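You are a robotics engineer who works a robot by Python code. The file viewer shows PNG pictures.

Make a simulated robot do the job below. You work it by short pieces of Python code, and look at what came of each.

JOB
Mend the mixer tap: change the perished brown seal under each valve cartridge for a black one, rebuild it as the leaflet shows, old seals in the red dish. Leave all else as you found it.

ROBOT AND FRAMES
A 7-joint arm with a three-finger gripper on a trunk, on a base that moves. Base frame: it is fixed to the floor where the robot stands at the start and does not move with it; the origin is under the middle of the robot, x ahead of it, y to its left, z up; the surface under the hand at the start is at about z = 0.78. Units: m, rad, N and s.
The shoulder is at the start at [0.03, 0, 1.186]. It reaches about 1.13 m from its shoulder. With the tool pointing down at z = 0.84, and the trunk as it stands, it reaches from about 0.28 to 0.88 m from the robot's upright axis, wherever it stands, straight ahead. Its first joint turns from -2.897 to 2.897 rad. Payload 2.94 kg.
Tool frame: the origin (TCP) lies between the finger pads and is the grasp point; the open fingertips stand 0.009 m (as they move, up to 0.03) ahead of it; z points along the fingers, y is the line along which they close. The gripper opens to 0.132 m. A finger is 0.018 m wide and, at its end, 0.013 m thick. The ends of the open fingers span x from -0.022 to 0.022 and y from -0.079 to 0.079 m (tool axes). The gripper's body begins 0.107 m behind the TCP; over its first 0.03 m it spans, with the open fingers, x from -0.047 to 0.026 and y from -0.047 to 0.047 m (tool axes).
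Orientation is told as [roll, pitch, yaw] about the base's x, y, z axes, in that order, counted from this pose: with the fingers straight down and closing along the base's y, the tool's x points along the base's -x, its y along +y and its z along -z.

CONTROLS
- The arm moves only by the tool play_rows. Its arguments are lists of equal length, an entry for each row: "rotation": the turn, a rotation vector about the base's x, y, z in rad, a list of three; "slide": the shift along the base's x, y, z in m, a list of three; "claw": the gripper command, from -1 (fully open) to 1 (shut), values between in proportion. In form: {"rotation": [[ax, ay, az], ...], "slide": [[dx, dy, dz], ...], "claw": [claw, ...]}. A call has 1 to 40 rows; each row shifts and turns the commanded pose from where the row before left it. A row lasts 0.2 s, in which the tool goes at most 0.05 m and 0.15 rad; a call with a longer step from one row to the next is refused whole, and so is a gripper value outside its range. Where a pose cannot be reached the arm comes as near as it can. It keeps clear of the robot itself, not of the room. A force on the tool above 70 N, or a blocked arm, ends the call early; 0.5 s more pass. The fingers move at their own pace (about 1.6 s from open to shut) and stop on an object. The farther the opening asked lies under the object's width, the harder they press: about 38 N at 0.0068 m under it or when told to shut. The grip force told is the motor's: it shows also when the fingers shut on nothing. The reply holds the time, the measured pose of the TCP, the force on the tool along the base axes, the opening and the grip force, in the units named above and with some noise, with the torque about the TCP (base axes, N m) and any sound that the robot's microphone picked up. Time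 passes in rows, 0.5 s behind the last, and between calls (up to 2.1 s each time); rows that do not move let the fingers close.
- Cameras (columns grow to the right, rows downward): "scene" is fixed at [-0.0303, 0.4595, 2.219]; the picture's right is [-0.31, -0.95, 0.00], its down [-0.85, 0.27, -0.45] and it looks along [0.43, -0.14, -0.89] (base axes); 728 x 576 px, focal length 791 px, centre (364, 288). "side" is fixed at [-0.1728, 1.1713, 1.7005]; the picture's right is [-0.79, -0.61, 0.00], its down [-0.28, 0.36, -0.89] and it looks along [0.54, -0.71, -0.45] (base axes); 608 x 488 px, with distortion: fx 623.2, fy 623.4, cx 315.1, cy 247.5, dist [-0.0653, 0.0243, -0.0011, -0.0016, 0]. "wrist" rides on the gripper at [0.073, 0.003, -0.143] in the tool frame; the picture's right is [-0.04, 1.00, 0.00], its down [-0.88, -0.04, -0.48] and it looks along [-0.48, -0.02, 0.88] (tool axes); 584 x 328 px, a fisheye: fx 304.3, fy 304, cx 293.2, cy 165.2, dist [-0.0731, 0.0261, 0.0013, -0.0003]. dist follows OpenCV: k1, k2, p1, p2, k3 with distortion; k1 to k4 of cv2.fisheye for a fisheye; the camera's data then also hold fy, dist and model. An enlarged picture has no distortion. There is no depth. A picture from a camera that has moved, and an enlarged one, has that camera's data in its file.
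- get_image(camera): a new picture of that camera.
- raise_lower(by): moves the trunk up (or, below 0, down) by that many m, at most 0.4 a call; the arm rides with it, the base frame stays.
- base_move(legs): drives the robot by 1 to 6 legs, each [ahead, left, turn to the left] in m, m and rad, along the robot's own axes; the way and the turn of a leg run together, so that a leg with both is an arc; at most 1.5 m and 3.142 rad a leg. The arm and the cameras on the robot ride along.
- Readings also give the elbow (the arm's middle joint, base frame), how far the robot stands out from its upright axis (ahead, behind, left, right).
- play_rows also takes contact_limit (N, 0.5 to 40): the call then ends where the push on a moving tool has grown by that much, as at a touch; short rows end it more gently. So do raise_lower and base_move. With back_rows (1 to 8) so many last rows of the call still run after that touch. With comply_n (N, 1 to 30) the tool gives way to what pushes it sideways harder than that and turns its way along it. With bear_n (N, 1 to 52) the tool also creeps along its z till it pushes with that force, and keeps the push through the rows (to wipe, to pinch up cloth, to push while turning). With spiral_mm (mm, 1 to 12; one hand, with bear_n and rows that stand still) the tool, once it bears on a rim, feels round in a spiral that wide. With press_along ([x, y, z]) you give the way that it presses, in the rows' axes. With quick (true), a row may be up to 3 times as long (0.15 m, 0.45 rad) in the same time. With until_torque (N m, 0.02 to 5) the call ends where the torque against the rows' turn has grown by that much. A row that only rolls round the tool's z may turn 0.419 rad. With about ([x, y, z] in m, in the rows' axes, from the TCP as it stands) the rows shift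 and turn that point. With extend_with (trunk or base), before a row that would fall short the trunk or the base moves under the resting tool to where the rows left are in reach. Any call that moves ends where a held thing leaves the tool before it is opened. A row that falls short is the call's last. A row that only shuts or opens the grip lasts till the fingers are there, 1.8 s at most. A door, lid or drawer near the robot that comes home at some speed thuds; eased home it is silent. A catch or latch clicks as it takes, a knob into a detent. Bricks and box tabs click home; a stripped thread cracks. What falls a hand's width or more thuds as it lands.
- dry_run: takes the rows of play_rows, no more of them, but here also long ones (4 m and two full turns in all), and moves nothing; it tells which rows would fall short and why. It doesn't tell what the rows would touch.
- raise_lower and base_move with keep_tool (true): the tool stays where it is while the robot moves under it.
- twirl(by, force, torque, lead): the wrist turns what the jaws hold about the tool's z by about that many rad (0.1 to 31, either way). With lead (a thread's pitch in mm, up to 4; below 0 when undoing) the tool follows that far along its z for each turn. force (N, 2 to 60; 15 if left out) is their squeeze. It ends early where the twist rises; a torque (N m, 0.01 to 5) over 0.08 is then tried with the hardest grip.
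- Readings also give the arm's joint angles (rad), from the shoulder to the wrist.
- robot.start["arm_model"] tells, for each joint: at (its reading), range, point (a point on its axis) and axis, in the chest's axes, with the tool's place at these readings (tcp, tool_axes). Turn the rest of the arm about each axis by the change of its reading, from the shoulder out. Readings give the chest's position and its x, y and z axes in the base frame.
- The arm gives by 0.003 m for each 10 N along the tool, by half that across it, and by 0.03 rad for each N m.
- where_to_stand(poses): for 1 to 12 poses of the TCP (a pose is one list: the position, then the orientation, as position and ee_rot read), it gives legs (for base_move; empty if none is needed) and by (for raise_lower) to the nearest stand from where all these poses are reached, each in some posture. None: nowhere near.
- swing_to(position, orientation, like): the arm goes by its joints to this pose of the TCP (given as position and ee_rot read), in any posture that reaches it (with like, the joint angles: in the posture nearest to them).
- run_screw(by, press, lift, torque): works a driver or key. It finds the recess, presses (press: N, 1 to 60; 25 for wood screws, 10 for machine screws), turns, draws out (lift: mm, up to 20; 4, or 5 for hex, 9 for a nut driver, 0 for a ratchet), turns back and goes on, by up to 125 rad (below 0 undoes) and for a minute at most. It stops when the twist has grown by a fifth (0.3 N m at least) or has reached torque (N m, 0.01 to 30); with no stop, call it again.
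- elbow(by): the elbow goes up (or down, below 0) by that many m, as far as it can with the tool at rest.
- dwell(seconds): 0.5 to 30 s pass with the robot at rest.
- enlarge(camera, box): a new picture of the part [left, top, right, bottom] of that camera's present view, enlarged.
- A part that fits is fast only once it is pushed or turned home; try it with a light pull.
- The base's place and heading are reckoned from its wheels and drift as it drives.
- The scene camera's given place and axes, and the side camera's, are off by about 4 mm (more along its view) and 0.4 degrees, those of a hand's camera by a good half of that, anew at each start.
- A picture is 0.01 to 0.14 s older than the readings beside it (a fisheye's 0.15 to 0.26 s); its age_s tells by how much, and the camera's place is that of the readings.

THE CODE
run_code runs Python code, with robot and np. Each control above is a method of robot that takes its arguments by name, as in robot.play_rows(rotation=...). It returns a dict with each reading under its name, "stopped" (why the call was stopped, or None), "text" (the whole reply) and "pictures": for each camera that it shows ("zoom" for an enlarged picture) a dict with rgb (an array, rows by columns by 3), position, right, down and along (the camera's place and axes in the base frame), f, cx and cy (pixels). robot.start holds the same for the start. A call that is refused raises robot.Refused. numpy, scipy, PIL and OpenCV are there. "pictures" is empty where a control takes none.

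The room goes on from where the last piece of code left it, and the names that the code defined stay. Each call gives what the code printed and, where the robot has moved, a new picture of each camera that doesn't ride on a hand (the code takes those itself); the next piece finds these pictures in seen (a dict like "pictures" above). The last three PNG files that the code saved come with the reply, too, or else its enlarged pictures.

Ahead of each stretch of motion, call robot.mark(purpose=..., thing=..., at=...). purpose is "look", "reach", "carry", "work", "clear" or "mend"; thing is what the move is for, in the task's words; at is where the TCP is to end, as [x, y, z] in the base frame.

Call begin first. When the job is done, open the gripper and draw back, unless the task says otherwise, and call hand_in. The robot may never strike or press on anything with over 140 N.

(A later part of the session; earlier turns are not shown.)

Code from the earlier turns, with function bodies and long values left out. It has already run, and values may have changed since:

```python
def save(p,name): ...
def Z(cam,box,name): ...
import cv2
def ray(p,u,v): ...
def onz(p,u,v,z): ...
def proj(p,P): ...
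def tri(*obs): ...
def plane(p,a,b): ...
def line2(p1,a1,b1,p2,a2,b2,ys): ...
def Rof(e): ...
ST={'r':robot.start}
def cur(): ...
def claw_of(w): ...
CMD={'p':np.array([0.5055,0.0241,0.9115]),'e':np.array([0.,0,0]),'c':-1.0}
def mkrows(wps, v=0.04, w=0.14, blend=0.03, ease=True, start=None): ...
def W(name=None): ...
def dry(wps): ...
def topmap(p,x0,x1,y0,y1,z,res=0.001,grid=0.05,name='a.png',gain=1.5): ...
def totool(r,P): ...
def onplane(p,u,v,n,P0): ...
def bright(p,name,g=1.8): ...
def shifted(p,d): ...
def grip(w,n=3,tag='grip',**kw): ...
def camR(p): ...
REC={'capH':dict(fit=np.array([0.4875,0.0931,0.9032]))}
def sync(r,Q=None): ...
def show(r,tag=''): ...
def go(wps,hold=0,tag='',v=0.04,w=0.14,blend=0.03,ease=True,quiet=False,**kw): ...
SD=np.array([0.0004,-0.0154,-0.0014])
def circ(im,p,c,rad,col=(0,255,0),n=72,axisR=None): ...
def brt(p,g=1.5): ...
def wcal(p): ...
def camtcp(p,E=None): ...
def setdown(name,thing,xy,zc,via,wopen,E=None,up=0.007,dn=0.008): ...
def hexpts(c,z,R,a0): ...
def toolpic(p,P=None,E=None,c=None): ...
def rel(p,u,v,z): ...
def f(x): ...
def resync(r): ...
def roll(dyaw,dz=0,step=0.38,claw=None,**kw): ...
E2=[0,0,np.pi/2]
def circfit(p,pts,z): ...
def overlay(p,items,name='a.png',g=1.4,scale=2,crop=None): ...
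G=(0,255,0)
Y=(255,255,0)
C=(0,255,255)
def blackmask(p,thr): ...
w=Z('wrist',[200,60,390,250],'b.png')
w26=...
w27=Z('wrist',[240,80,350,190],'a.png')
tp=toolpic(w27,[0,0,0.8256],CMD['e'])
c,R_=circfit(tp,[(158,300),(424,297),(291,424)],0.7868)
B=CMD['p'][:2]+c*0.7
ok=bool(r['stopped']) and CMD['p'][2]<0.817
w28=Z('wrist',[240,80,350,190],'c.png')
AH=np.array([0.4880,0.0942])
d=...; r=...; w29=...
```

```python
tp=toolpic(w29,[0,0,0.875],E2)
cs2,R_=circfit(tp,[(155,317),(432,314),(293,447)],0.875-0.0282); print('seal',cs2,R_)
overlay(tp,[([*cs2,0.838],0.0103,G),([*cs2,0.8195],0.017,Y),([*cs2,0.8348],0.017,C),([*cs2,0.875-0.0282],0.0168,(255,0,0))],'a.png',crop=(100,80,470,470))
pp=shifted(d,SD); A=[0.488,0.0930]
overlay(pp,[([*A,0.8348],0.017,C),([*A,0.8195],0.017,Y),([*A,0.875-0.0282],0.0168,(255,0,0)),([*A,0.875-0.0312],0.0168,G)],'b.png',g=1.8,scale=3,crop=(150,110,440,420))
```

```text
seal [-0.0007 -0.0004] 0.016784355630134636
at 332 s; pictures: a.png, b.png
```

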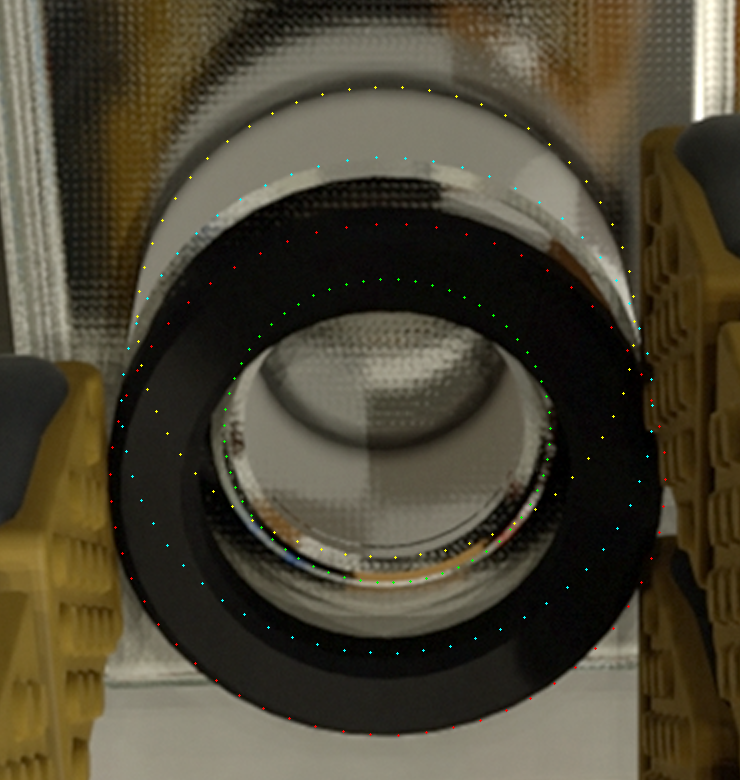

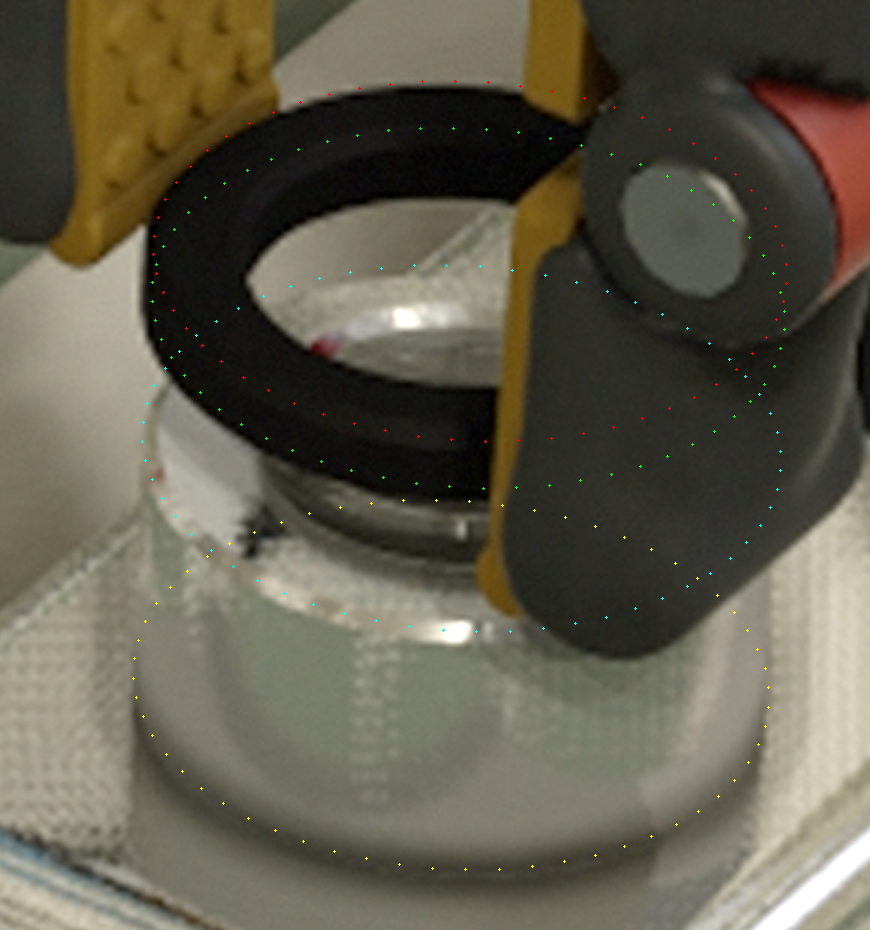

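```python
def sealcheck(zm):
    global w,d
    w=Z('wrist',[240,80,350,190],'c.png'); d=Z('side',[352,316,380,346],'c.png')
    tp=toolpic(w,[0,0,zm],E2)
    overlay(tp,[([*cs2,0.838],0.0103,G),([*cs2,0.8195],0.017,Y),([*cs2,0.8348],0.017,C),([*cs2,zm-0.0282],0.0168,(255,0,0))],'a.png',crop=(100,80,470,470))
    pp=shifted(d,SD); A=[0.488,0.0930]
    overlay(pp,[([*A,0.8348],0.017,C),([*A,0.8195],0.017,Y),([*A,zm-0.0282],0.0168,(255,0,0)),([*A,zm-0.0312],0.0168,G)],'b.png',g=1.8,scale=3,crop=(150,110,440,420))
    import os; os.remove('c.png')
r=go([(CMD['p']+[0.0003,0,-0.0052],E2)],v=0.003,ease=False,hold=1,contact_limit=2.5)
sealcheck(0.5*(r['position'][2]+CMD['p'][2]))
```

```text
t 332.4 p [0.488  0.094  0.8695] d [-0.3 -0.2 -0.3] e [ 0.003 -0.003  1.573] F [0.9, -0.1, -0.5] T [0.01, 0.0, -0.03] w 0.0328 g 13.6 []
at 332 s; pictures: scene, side, a.png, b.png
```

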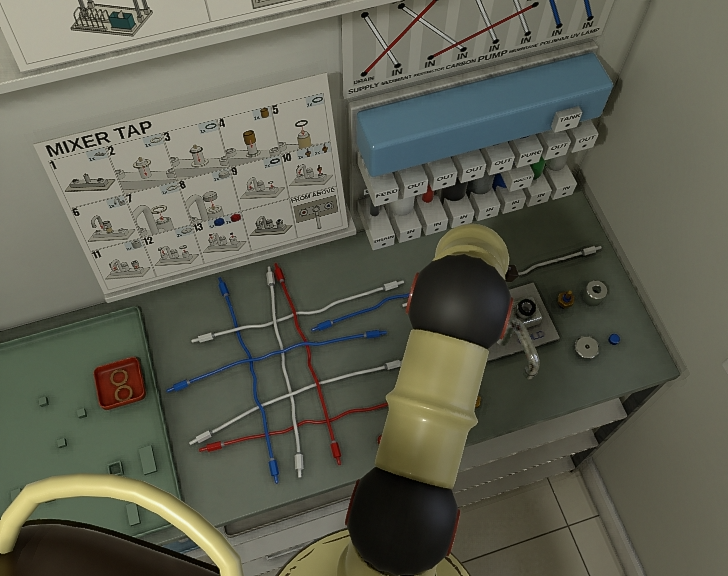

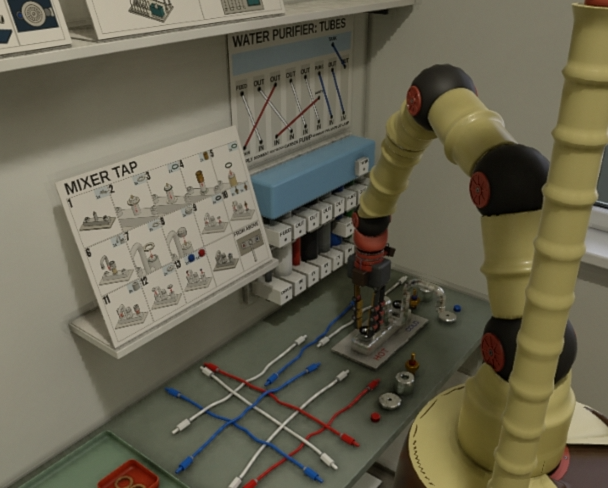

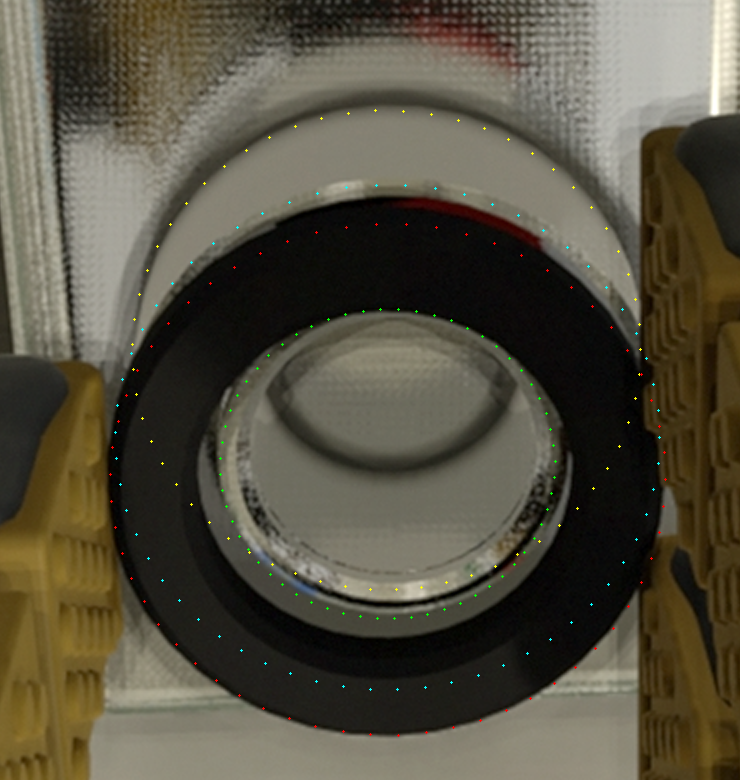

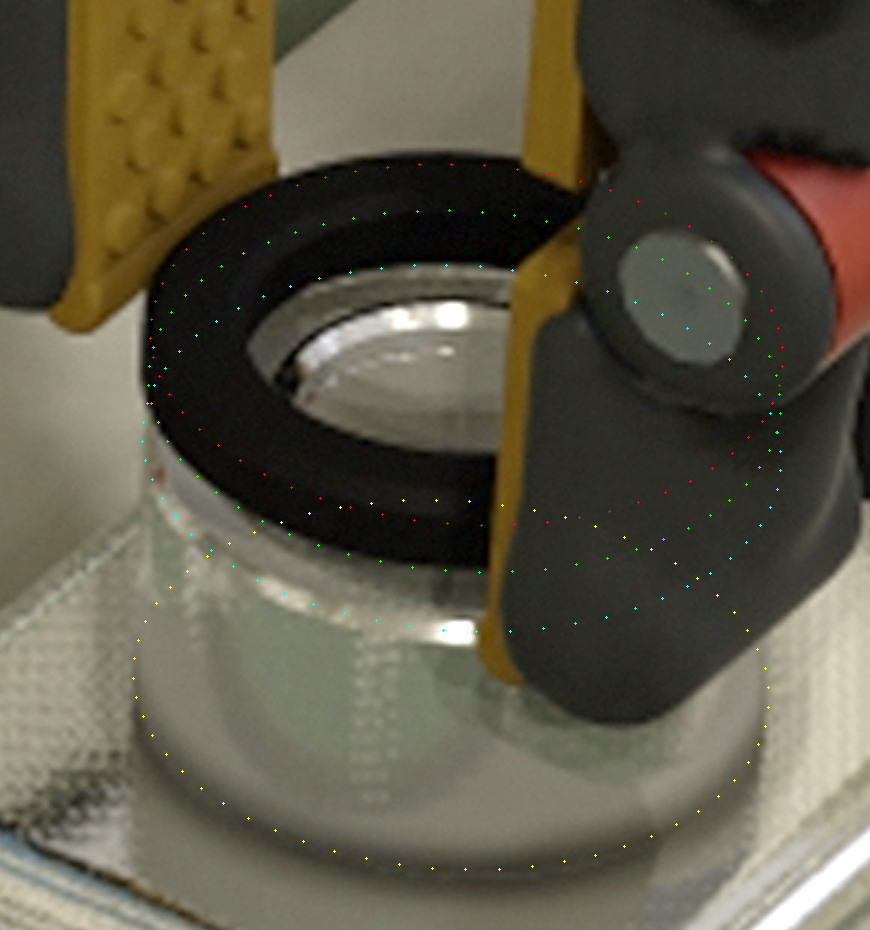

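```python
r=go([(CMD['p']+[0,0,-0.008],E2)],v=0.0012,ease=False,contact_limit=2.5)
sealcheck(0.8662)
```

```text
t 333.6 p [0.4896 0.0948 0.8683] d [1.3 0.6 0. ] e [ 0.003 -0.003  1.573] F [-0.1, 0.1, -0.3] T [-0.02, 0.0, -0.03] w 0.0328 g 13.2 [] STOP stopped in row 3: the force on the tool changed by as much as was asked; the commanded pose now lies on the row's line, as far along as the tool got
at 334 s; pictures: scene, side, a.png, b.png
```

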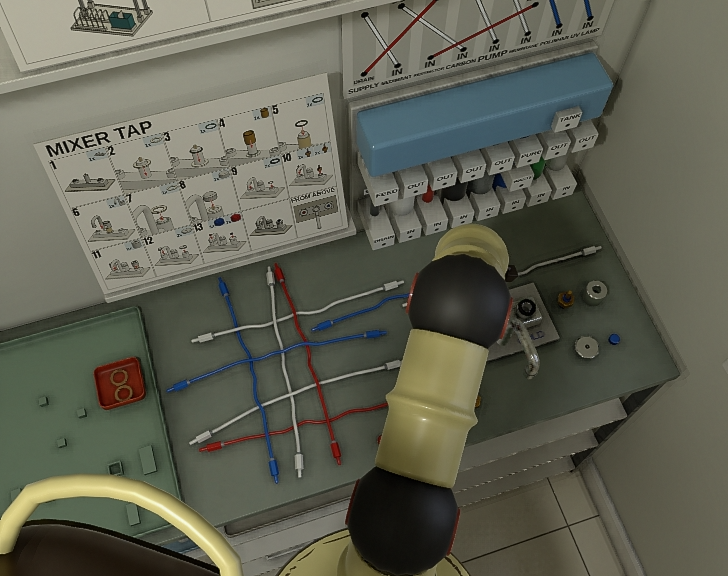

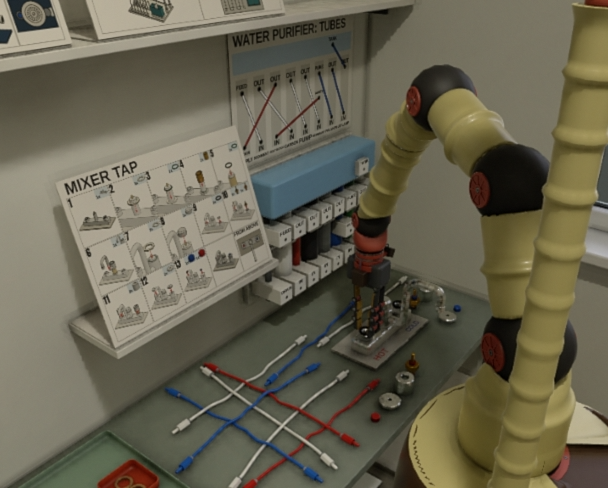

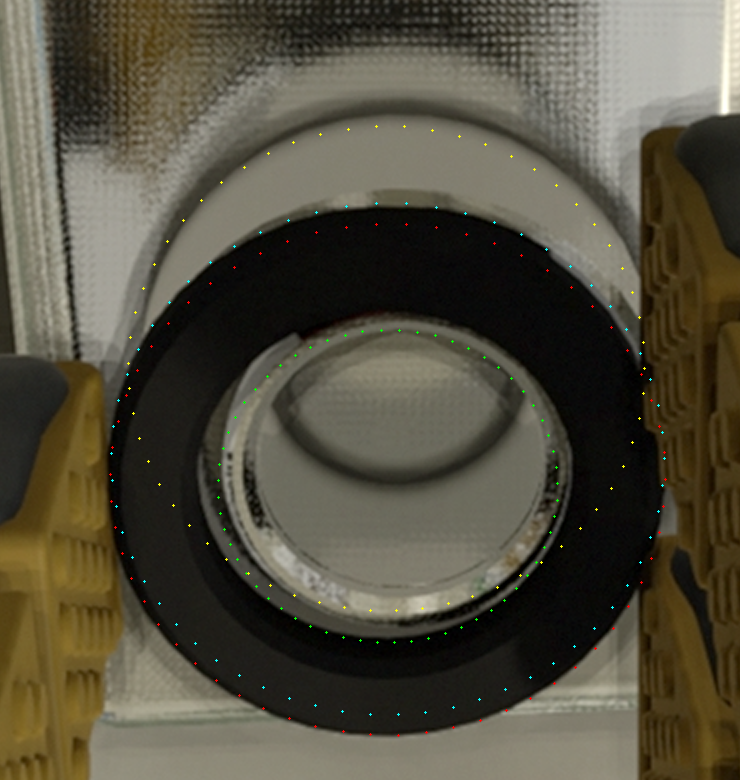

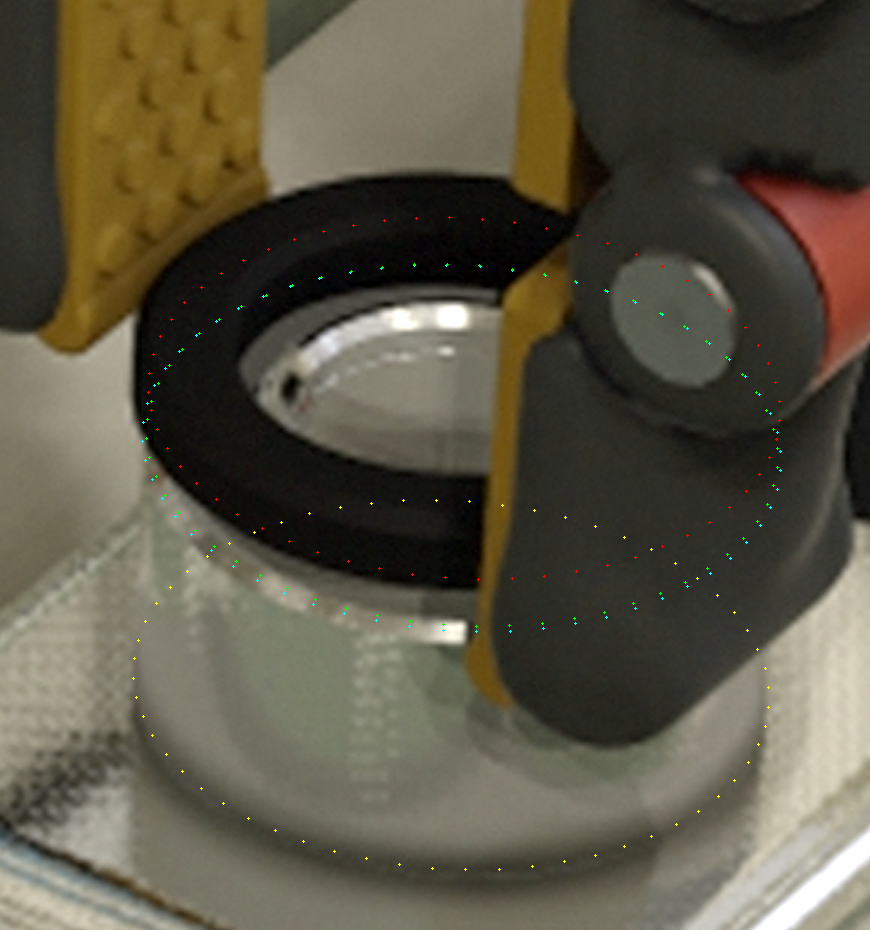

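```python
r=go([(CMD['p']+[-0.0007,0,-0.0002],E2),(CMD['p']+[-0.0008,0,-0.006],E2)],v=0.0007,blend=0,ease=False,contact_limit=3)
sealcheck(0.8662)
```

```text
t 335.4 p [0.4873 0.0956 0.868 ] d [-0.3  1.4  0. ] e [ 0.003 -0.003  1.573] F [0.2, 0.5, -0.2] T [0.0, 0.03, -0.01] w 0.0328 g 13.2 [] STOP stopped in row 6: the force on the tool changed by as much as was asked; the commanded pose now lies on the row's line, as far along as the tool got
at 335 s; pictures: scene, side, a.png, b.png
```

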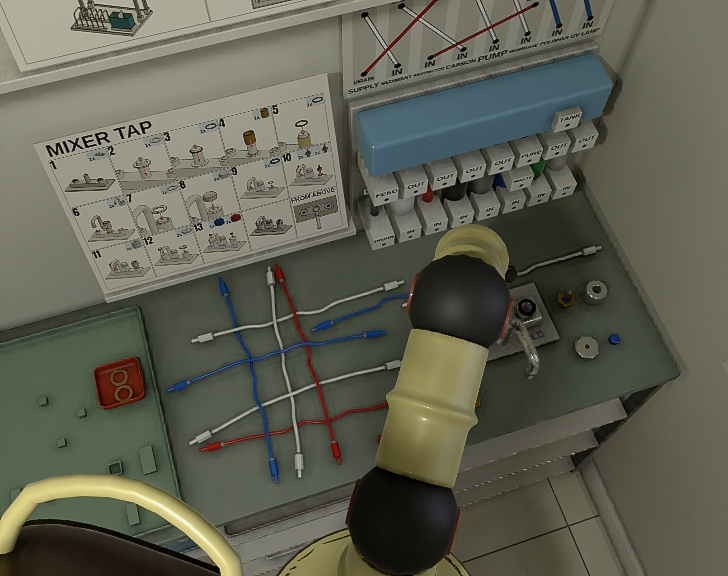

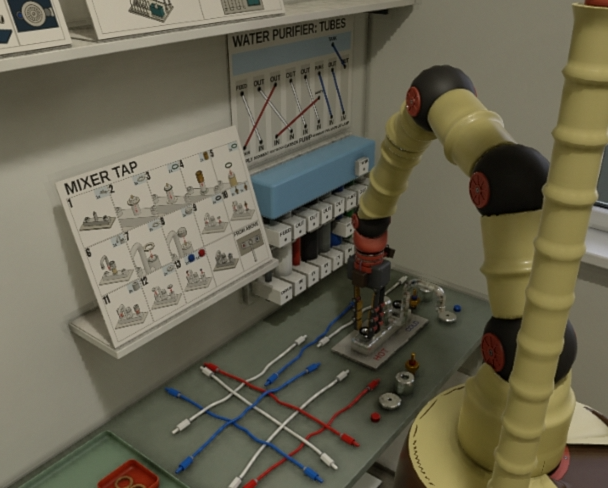

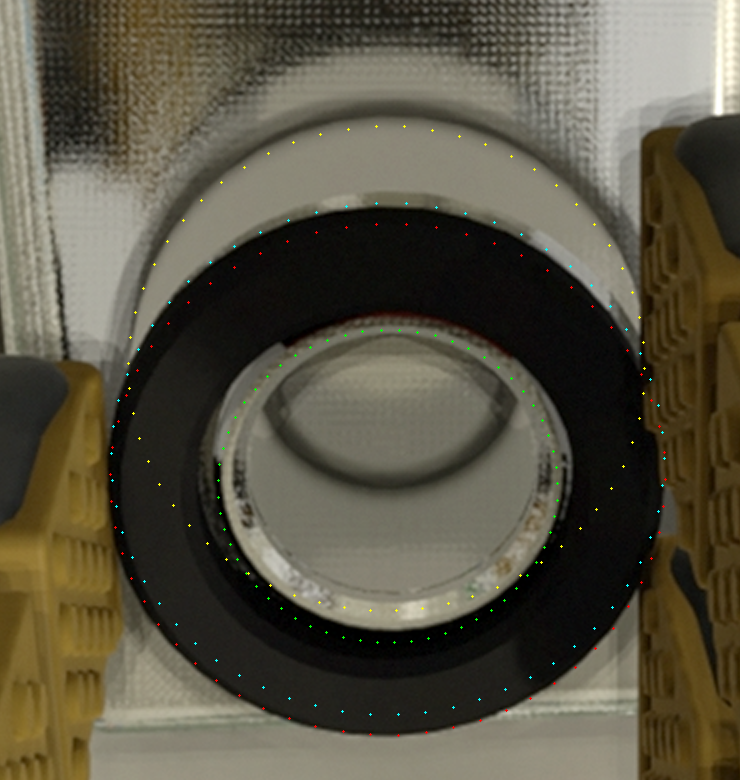

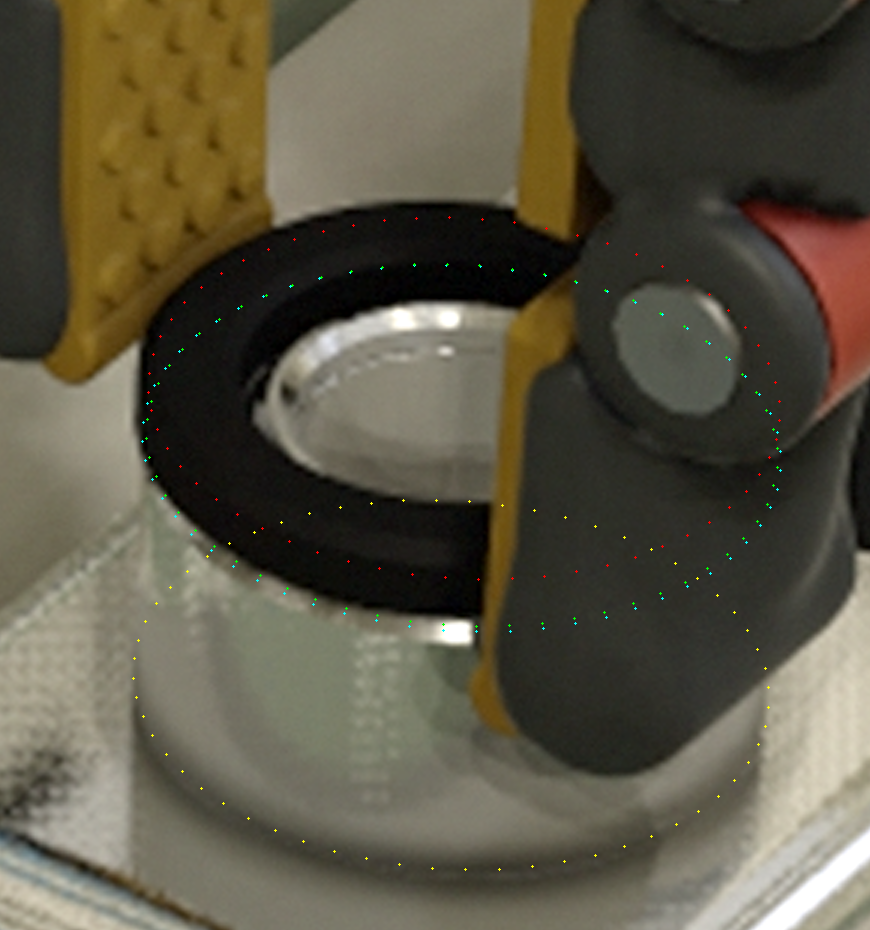

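```python
robot.mark(purpose='clear',thing='black seal',at=[*CMD['p'][:2],0.93])
r=grip(0.044,n=1)
p0=CMD['p'].copy(); AC=np.array([0.4876,-0.0572])
robot.mark(purpose='mend',thing='black seal on the cold seat, tilted on the lip',at=[*AC,0.864])
r=go([([p0[0],p0[1],0.95],E2),([0.497,0.02,0.955],E2),([*AC,0.95],E2),([*AC,0.877],E2)],blend=0.025,hold=1)
w30=Z('wrist',[240,80,350,190],'a.png'); bright(w30,'a.png',1.6)
d=Z('side',[352,316,380,346],'b.png'); bright(d,'b.png',1.8)
d=Z('side',[386,296,408,314],'c.png'); bright(d,'c.png',1.8)
```

```text
grip t 336.1 p [0.4877 0.0959 0.8681] d [0.1 1.7 0.1] e [ 0.003 -0.005  1.573] F [0.1, 0.3, 0.0] T [0.02, 0.02, 0.0] w 0.044 g 0.1 ['mean force: [-0.19, 0.03, -0.01]'] 
 t 338.5 p [ 0.4878 -0.0555  0.8764] d [ 0.2  1.7 -0.6] e [ 0.003 -0.003  1.573] F [0.3, -0.4, -0.1] T [-0.01, 0.01, 0.0] w 0.044 g 0.1 []
at 339 s; pictures: scene, side, a.png, b.png, c.png
```

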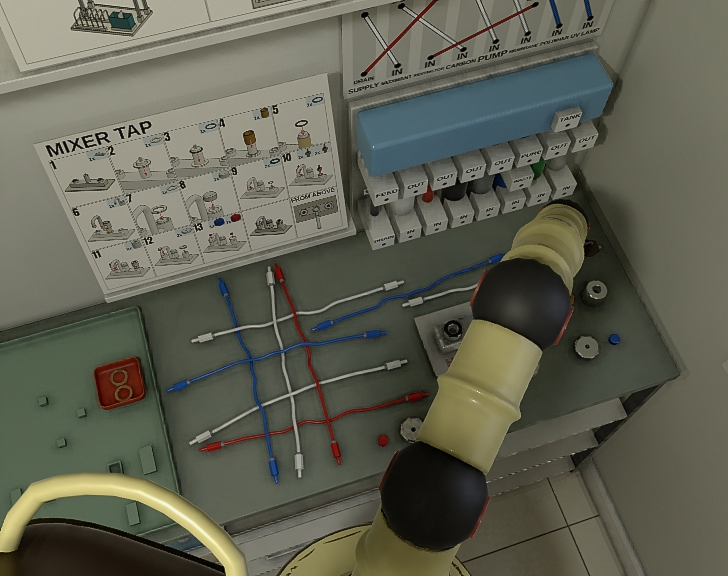

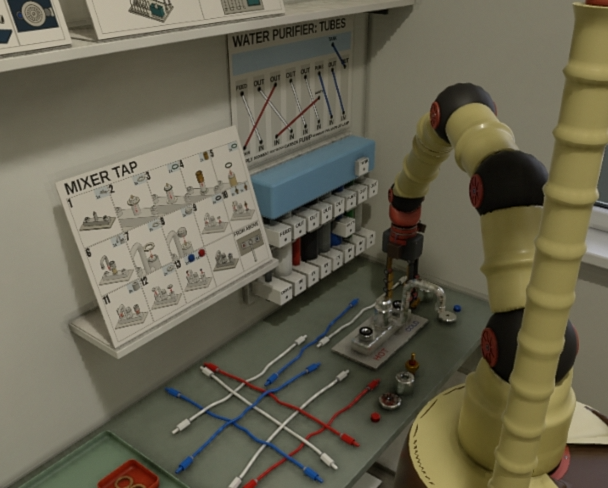

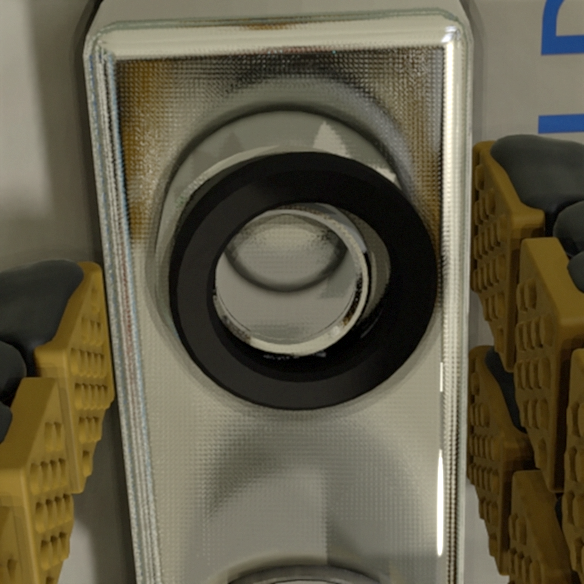

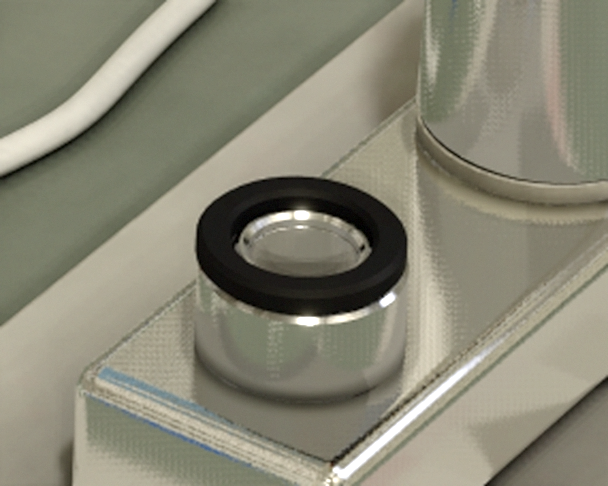

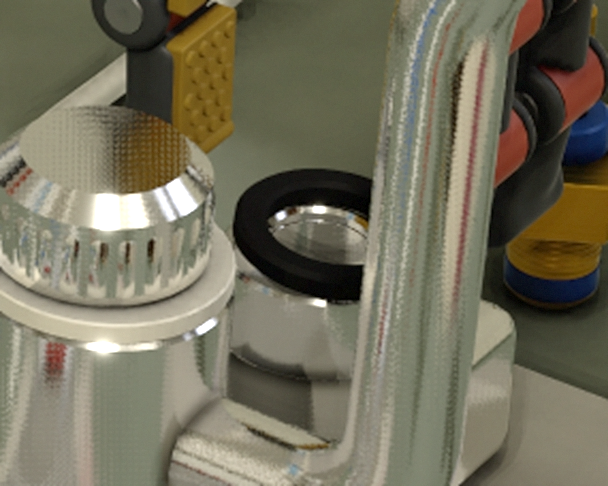

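```python
r=go([([0.4877,-0.0580,0.8638],E2,claw_of(0.043))],v=0.008,contact_limit=4)
rows=[0.041,0.039,0.037,0.0355,0.0345,0.0335,0.0335]
r=robot.play_rows(rotation=[[0,0,0]]*2,slide=[[0,0,0]]*2,claw=[claw_of(0.0335)]*2); CMD['c']=claw_of(0.0335); ST['r']=r; show(r,'nudge')
w=Z('wrist',[240,80,350,190],'a.png'); bright(w,'a.png',1.6)
d=Z('side',[386,296,408,314],'c.png'); bright(d,'c.png',1.8)
```

```text
t 339.5 p [ 0.4887 -0.0575  0.8634] d [ 1.   0.5 -0.4] e [ 0.003 -0.003  1.573] F [-0.3, 1.1, -0.9] T [-0.01, 0.02, -0.01] w 0.044 g 0.1 [] 
nudge t 340.4 p [ 0.4874 -0.0568  0.8623] d [-0.3  1.2 -1.5] e [ 0.005 -0.003  1.573] F [0.5, 0.3, -0.5] T [-0.03, 0.0, -0.02] w 0.0327 g 0.1 ['mean force: [0.02, -0.05, 0.06]']
at 340 s; pictures: scene, side, a.png, c.png
```

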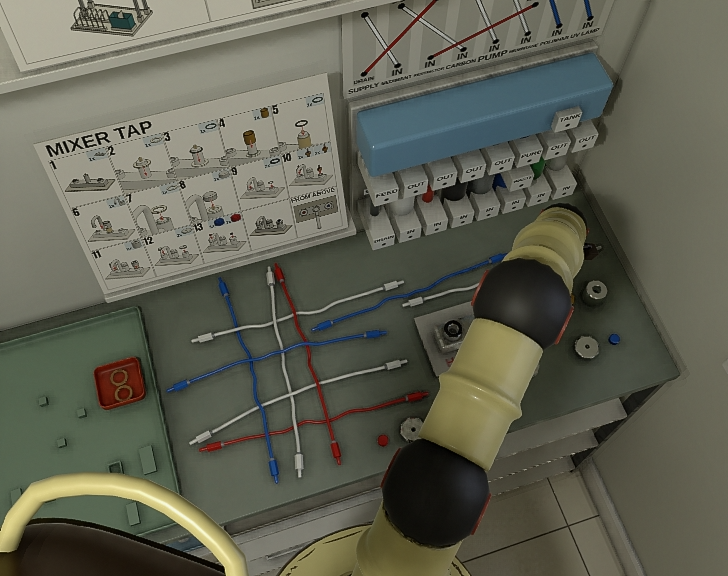

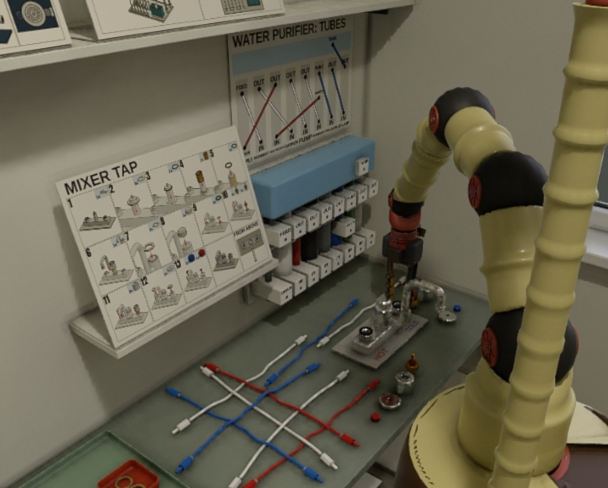

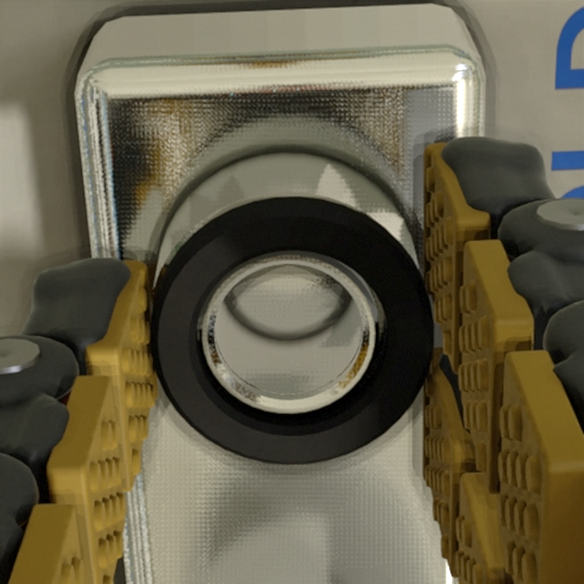

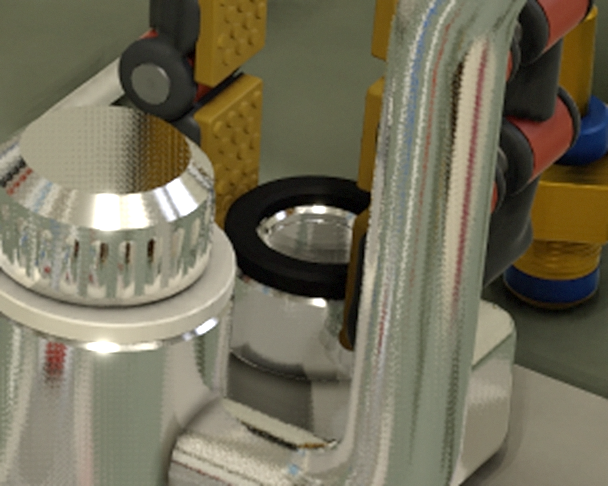

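```python
def match(ref,p,box):
    a=ref['rgb'][box[1]:box[3],box[0]:box[2]]; 
    ga=cv2.GaussianBlur(a,(0,0),1.0); gb=cv2.GaussianBlur(p['rgb'],(0,0),1.0)
    m=cv2.matchTemplate(gb,ga,cv2.TM_CCOEFF_NORMED); _,s,_,l=cv2.minMaxLoc(m)
    return np.array([l[0]-box[0],l[1]-box[1]]),round(s,2)
robot.mark(purpose='clear',thing='black seal',at=[*CMD['p'][:2],0.90])
r=grip(0.042,n=1)
p0=CMD['p'].copy(); S=np.array([0.4903,-0.1528,0.8295])
robot.mark(purpose='reach',thing='cold cartridge',at=list(S))
r=go([([p0[0],p0[1],0.905],E2),([S[0],S[1],0.905],E2),(S,E2)],blend=0.02,v=0.03,hold=1)
w=Z('wrist',[240,95,350,205],'a.png'); bright(w,'a.png',1.4); print(match(REC['cartC']['picspot'],w,(160,120,410,450)))
d=Z('side',[386,296,408,314],'c.png'); bright(d,'c.png',1.8)
```

```text
grip t 341.2 p [ 0.4879 -0.0565  0.8622] d [ 0.2  1.5 -1.6] e [ 0.005 -0.005  1.573] F [0.3, 0.2, -0.3] T [0.0, -0.01, 0.02] w 0.042 g 0.2 ['mean force: [0.1, 0.02, 0.27]'] 
 t 343.5 p [ 0.491  -0.1528  0.8315] d [0.7 0.  2. ] e [ 0.003 -0.002  1.573] F [-0.7, 0.7, -0.4] T [-0.02, -0.04, 0.03] w 0.042 g 0.1 [] 
(array([7, 0]), 0.98)
at 343 s; pictures: scene, side, a.png, c.png
```

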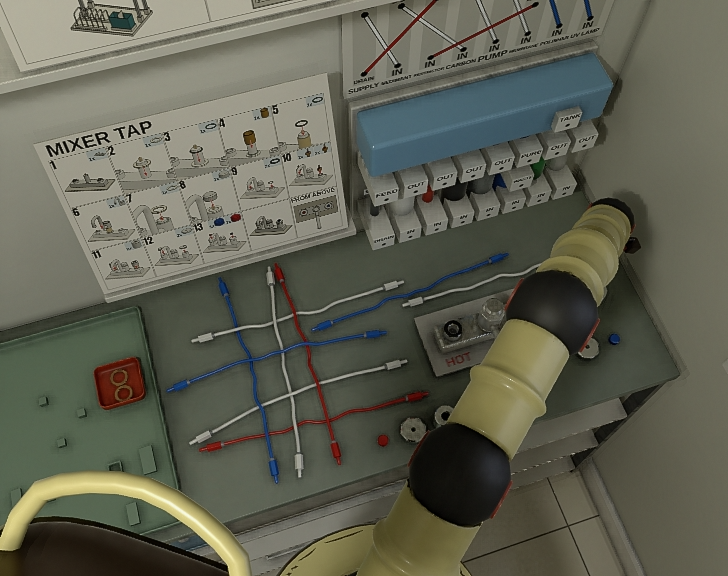

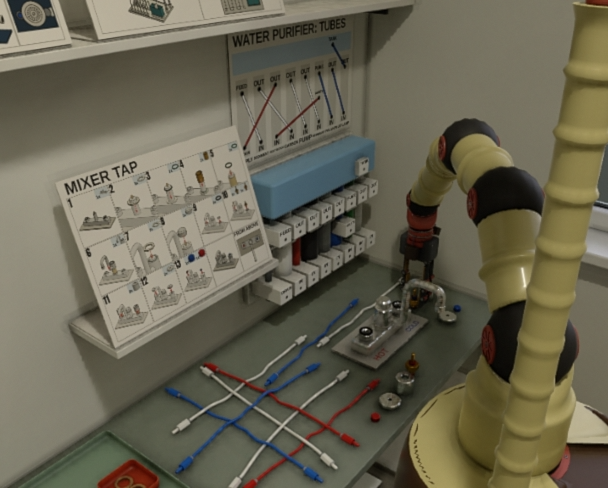

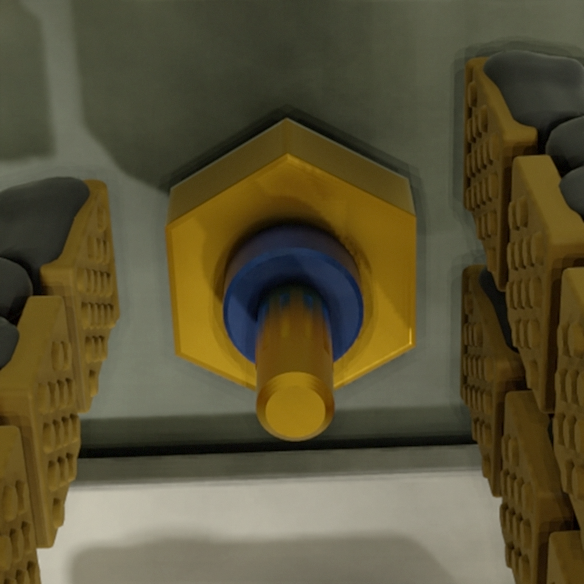

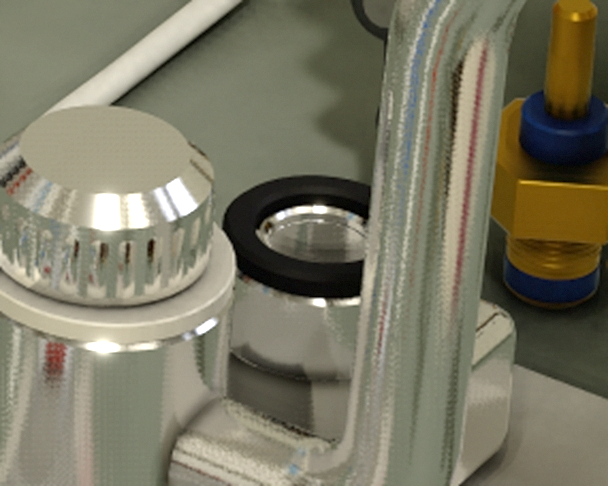

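```python
r=go([(CMD['p']+[-0.0006,0.0006,0],E2,claw_of(0.036))],ease=False)
r=grip(0.022,n=2); zg=r['position'][2]
wg=Z('wrist',[240,95,350,205],'c.png'); bright(wg,'c.png',1.4)
p0=CMD['p'].copy(); AC=np.array([0.4877,-0.0576])
robot.mark(purpose='carry',thing='cold cartridge',at=[*AC,0.876])
r=go([([p0[0],p0[1],0.915],E2),([*AC,0.918],E2),([*AC,0.896],E2)],blend=0.015,v=0.03,hold=2)
w31=Z('wrist',[240,70,350,205],'a.png'); bright(w31,'a.png',1.5); d=Z('side',[382,280,414,314],'b.png'); bright(d,'b.png',1.6)
```

```text
t 344.7 p [ 0.491  -0.1511  0.83  ] d [1.3 1.1 0.5] e [ 0.005 -0.003  1.573] F [0.1, 0.6, -0.5] T [-0.02, 0.01, 0.01] w 0.036 g 0.0 [] 
grip t 346.3 p [ 0.4907 -0.1513  0.8303] d [1.  0.9 0.8] e [ 0.003 -0.005  1.573] F [0.8, 0.8, 0.0] T [0.01, 0.0, 0.03] w 0.0289 g 36.9 ['mean force: [-0.14, 0.02, 0.2]'] 
 t 348.4 p [ 0.4884 -0.0556  0.8952] d [ 0.7  2.  -0.8] e [ 0.003 -0.005  1.573] F [0.3, 0.6, -1.2] T [0.01, -0.01, -0.01] w 0.0289 g 37.1 ['mean force: [-0.29, -0.32, -1.04]']
at 348 s; pictures: scene, side, c.png, a.png, b.png
```

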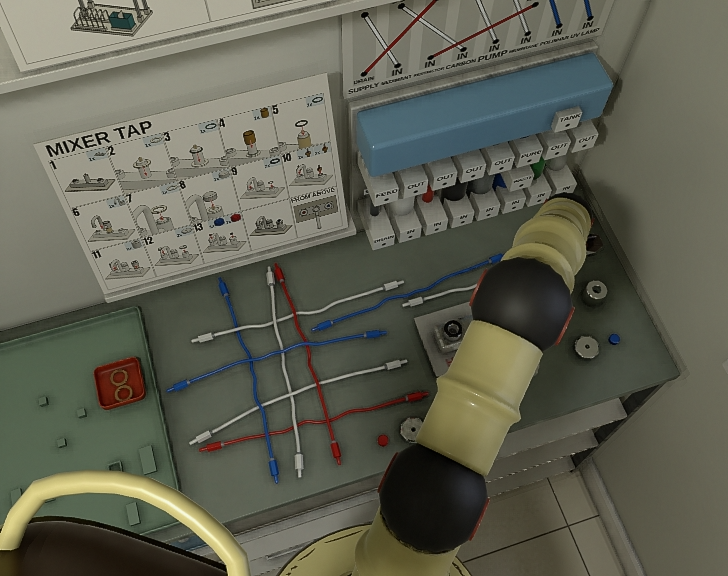

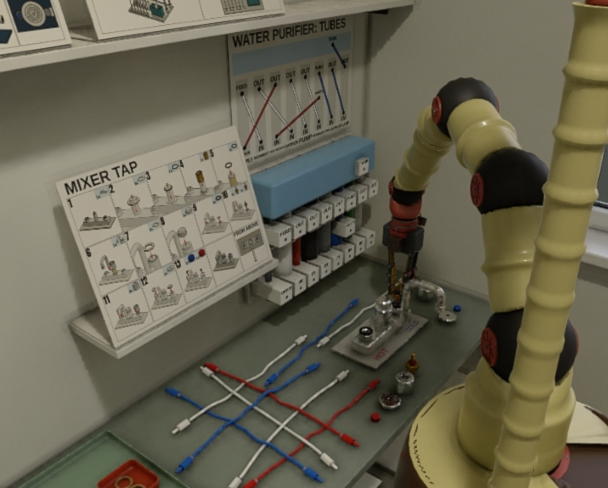

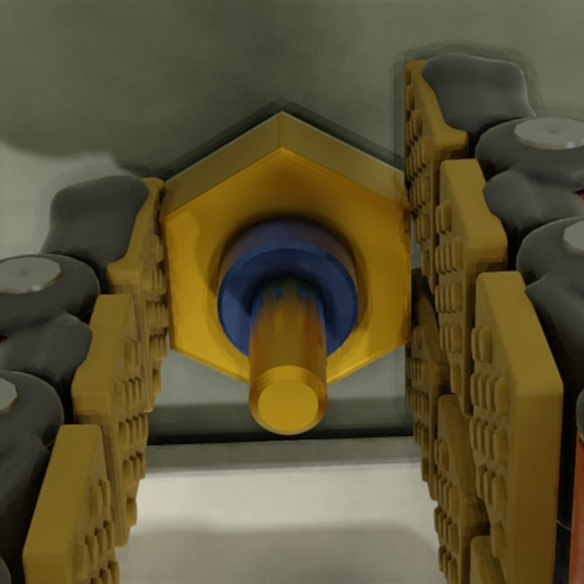

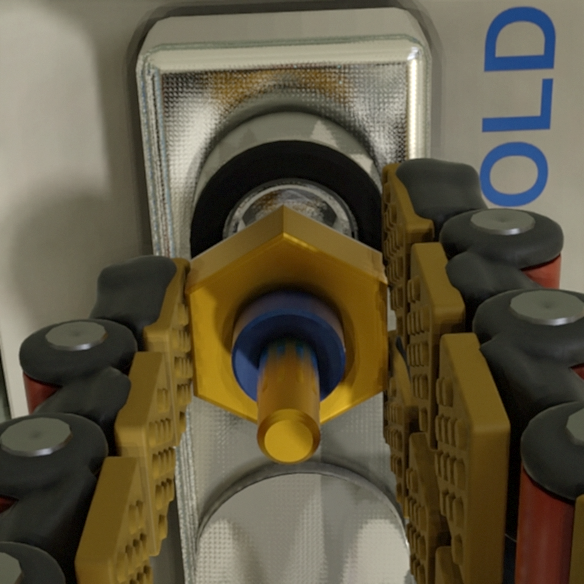

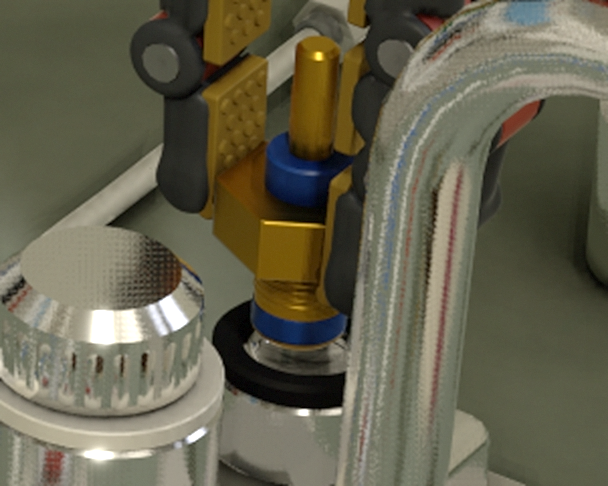

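```python
ci=onz(toolpic(wg,[0,0,0.8705],E2),288,406,0.8805)[:2]; print('in hand',ci)
print('orig',onz(toolpic(REC['cartC']['pic0'],[0,0,0.8703],E2),287,406,0.8805))
tp=toolpic(w31,[0,0,0.8955],E2)
overlay(tp,[([*ci,0.838],0.0103,G),([*ci,0.8195],0.017,Y),([*ci,0.8360],0.0169,(255,0,0))],'a.png',g=1.6,scale=3,crop=(160,80,420,300))
pp=shifted(d,SD); A=[0.4875,-0.0572]
overlay(pp,[([*A,0.838],0.0103,G),([*A,0.8390],0.0169,(255,0,0)),([*A,0.8955-0.051],0.0085,Y),([*A,0.8955+0.010],0.003,C)],'b.png',g=1.6,scale=2,crop=(180,20,400,440))
```

```text
in hand [0.0001 0.0004]
orig [0.0001 0.0003 0.8805]
at 348 s; pictures: a.png, b.png
```

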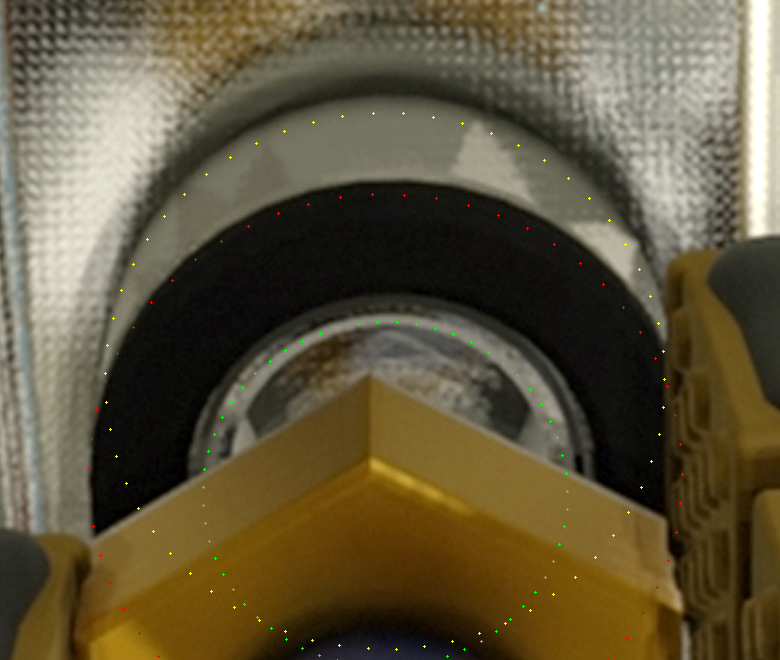

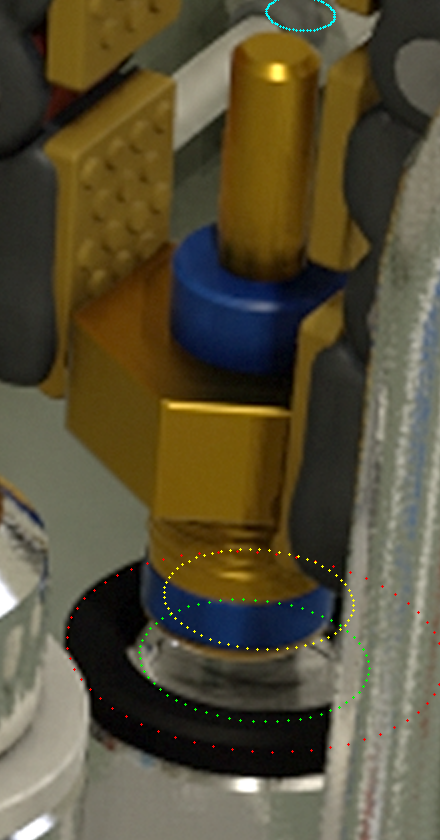

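```python
B=CMD['p'][:2]+[-0.0002,-0.0011]
r=go([([*B,0.893],E2),([*B,0.870],E2)],v=0.002,blend=0,ease=False,contact_limit=5)
w=Z('wrist',[240,95,350,205],'a.png'); bright(w,'a.png',1.5); d=Z('side',[382,280,414,314],'b.png'); bright(d,'b.png',1.6)
```

```text
t 351.2 p [ 0.488  -0.0585  0.8781] d [0.5 0.2 0. ] e [ 0.005 -0.003  1.573] F [-1.6, -2.3, -0.3] T [-0.03, 0.03, 0.0] w 0.0289 g 36.3 [] STOP stopped in row 12: the force on the tool changed by as much as was asked; the commanded pose now lies on the row's line, as far along as the tool got
at 351 s; pictures: scene, side, a.png, b.png
```

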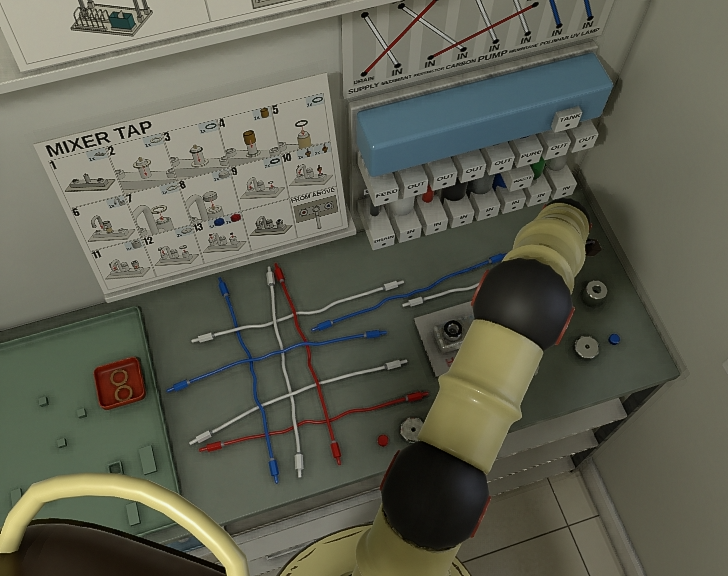

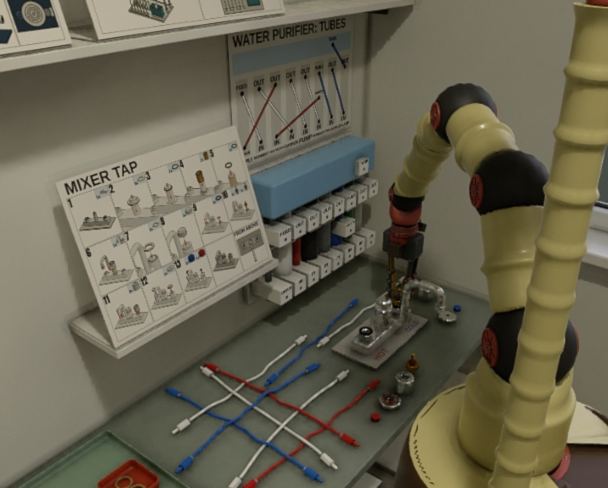

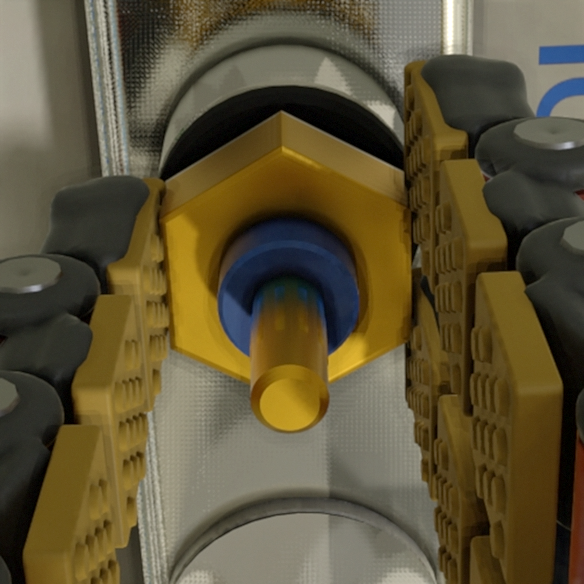

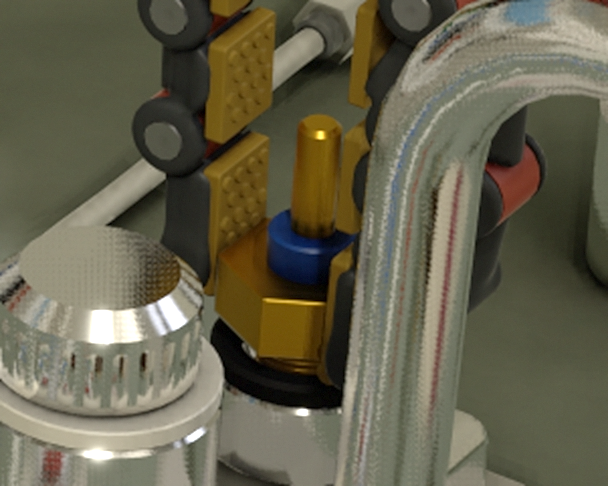

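```python
B=CMD['p'][:2]+[-0.0003,-0.0004]
r=go([([*B,0.8775],E2),([*B,0.869],E2)],v=0.0015,blend=0,ease=False,contact_limit=6)
d=Z('side',[382,280,414,314],'b.png'); bright(d,'b.png',1.6)
```

```text
t 352.6 p [ 0.488  -0.0586  0.8781] d [ 0.5  0.1 -0.1] e [ 0.005 -0.005  1.573] F [-0.9, 2.3, 1.2] T [0.02, 0.03, -0.02] w 0.0289 g 36.7 [] STOP stopped in row 4: the force on the tool changed by as much as was asked; the commanded pose now lies on the row's line, as far along as the tool got
at 353 s; pictures: scene, side, b.png
```

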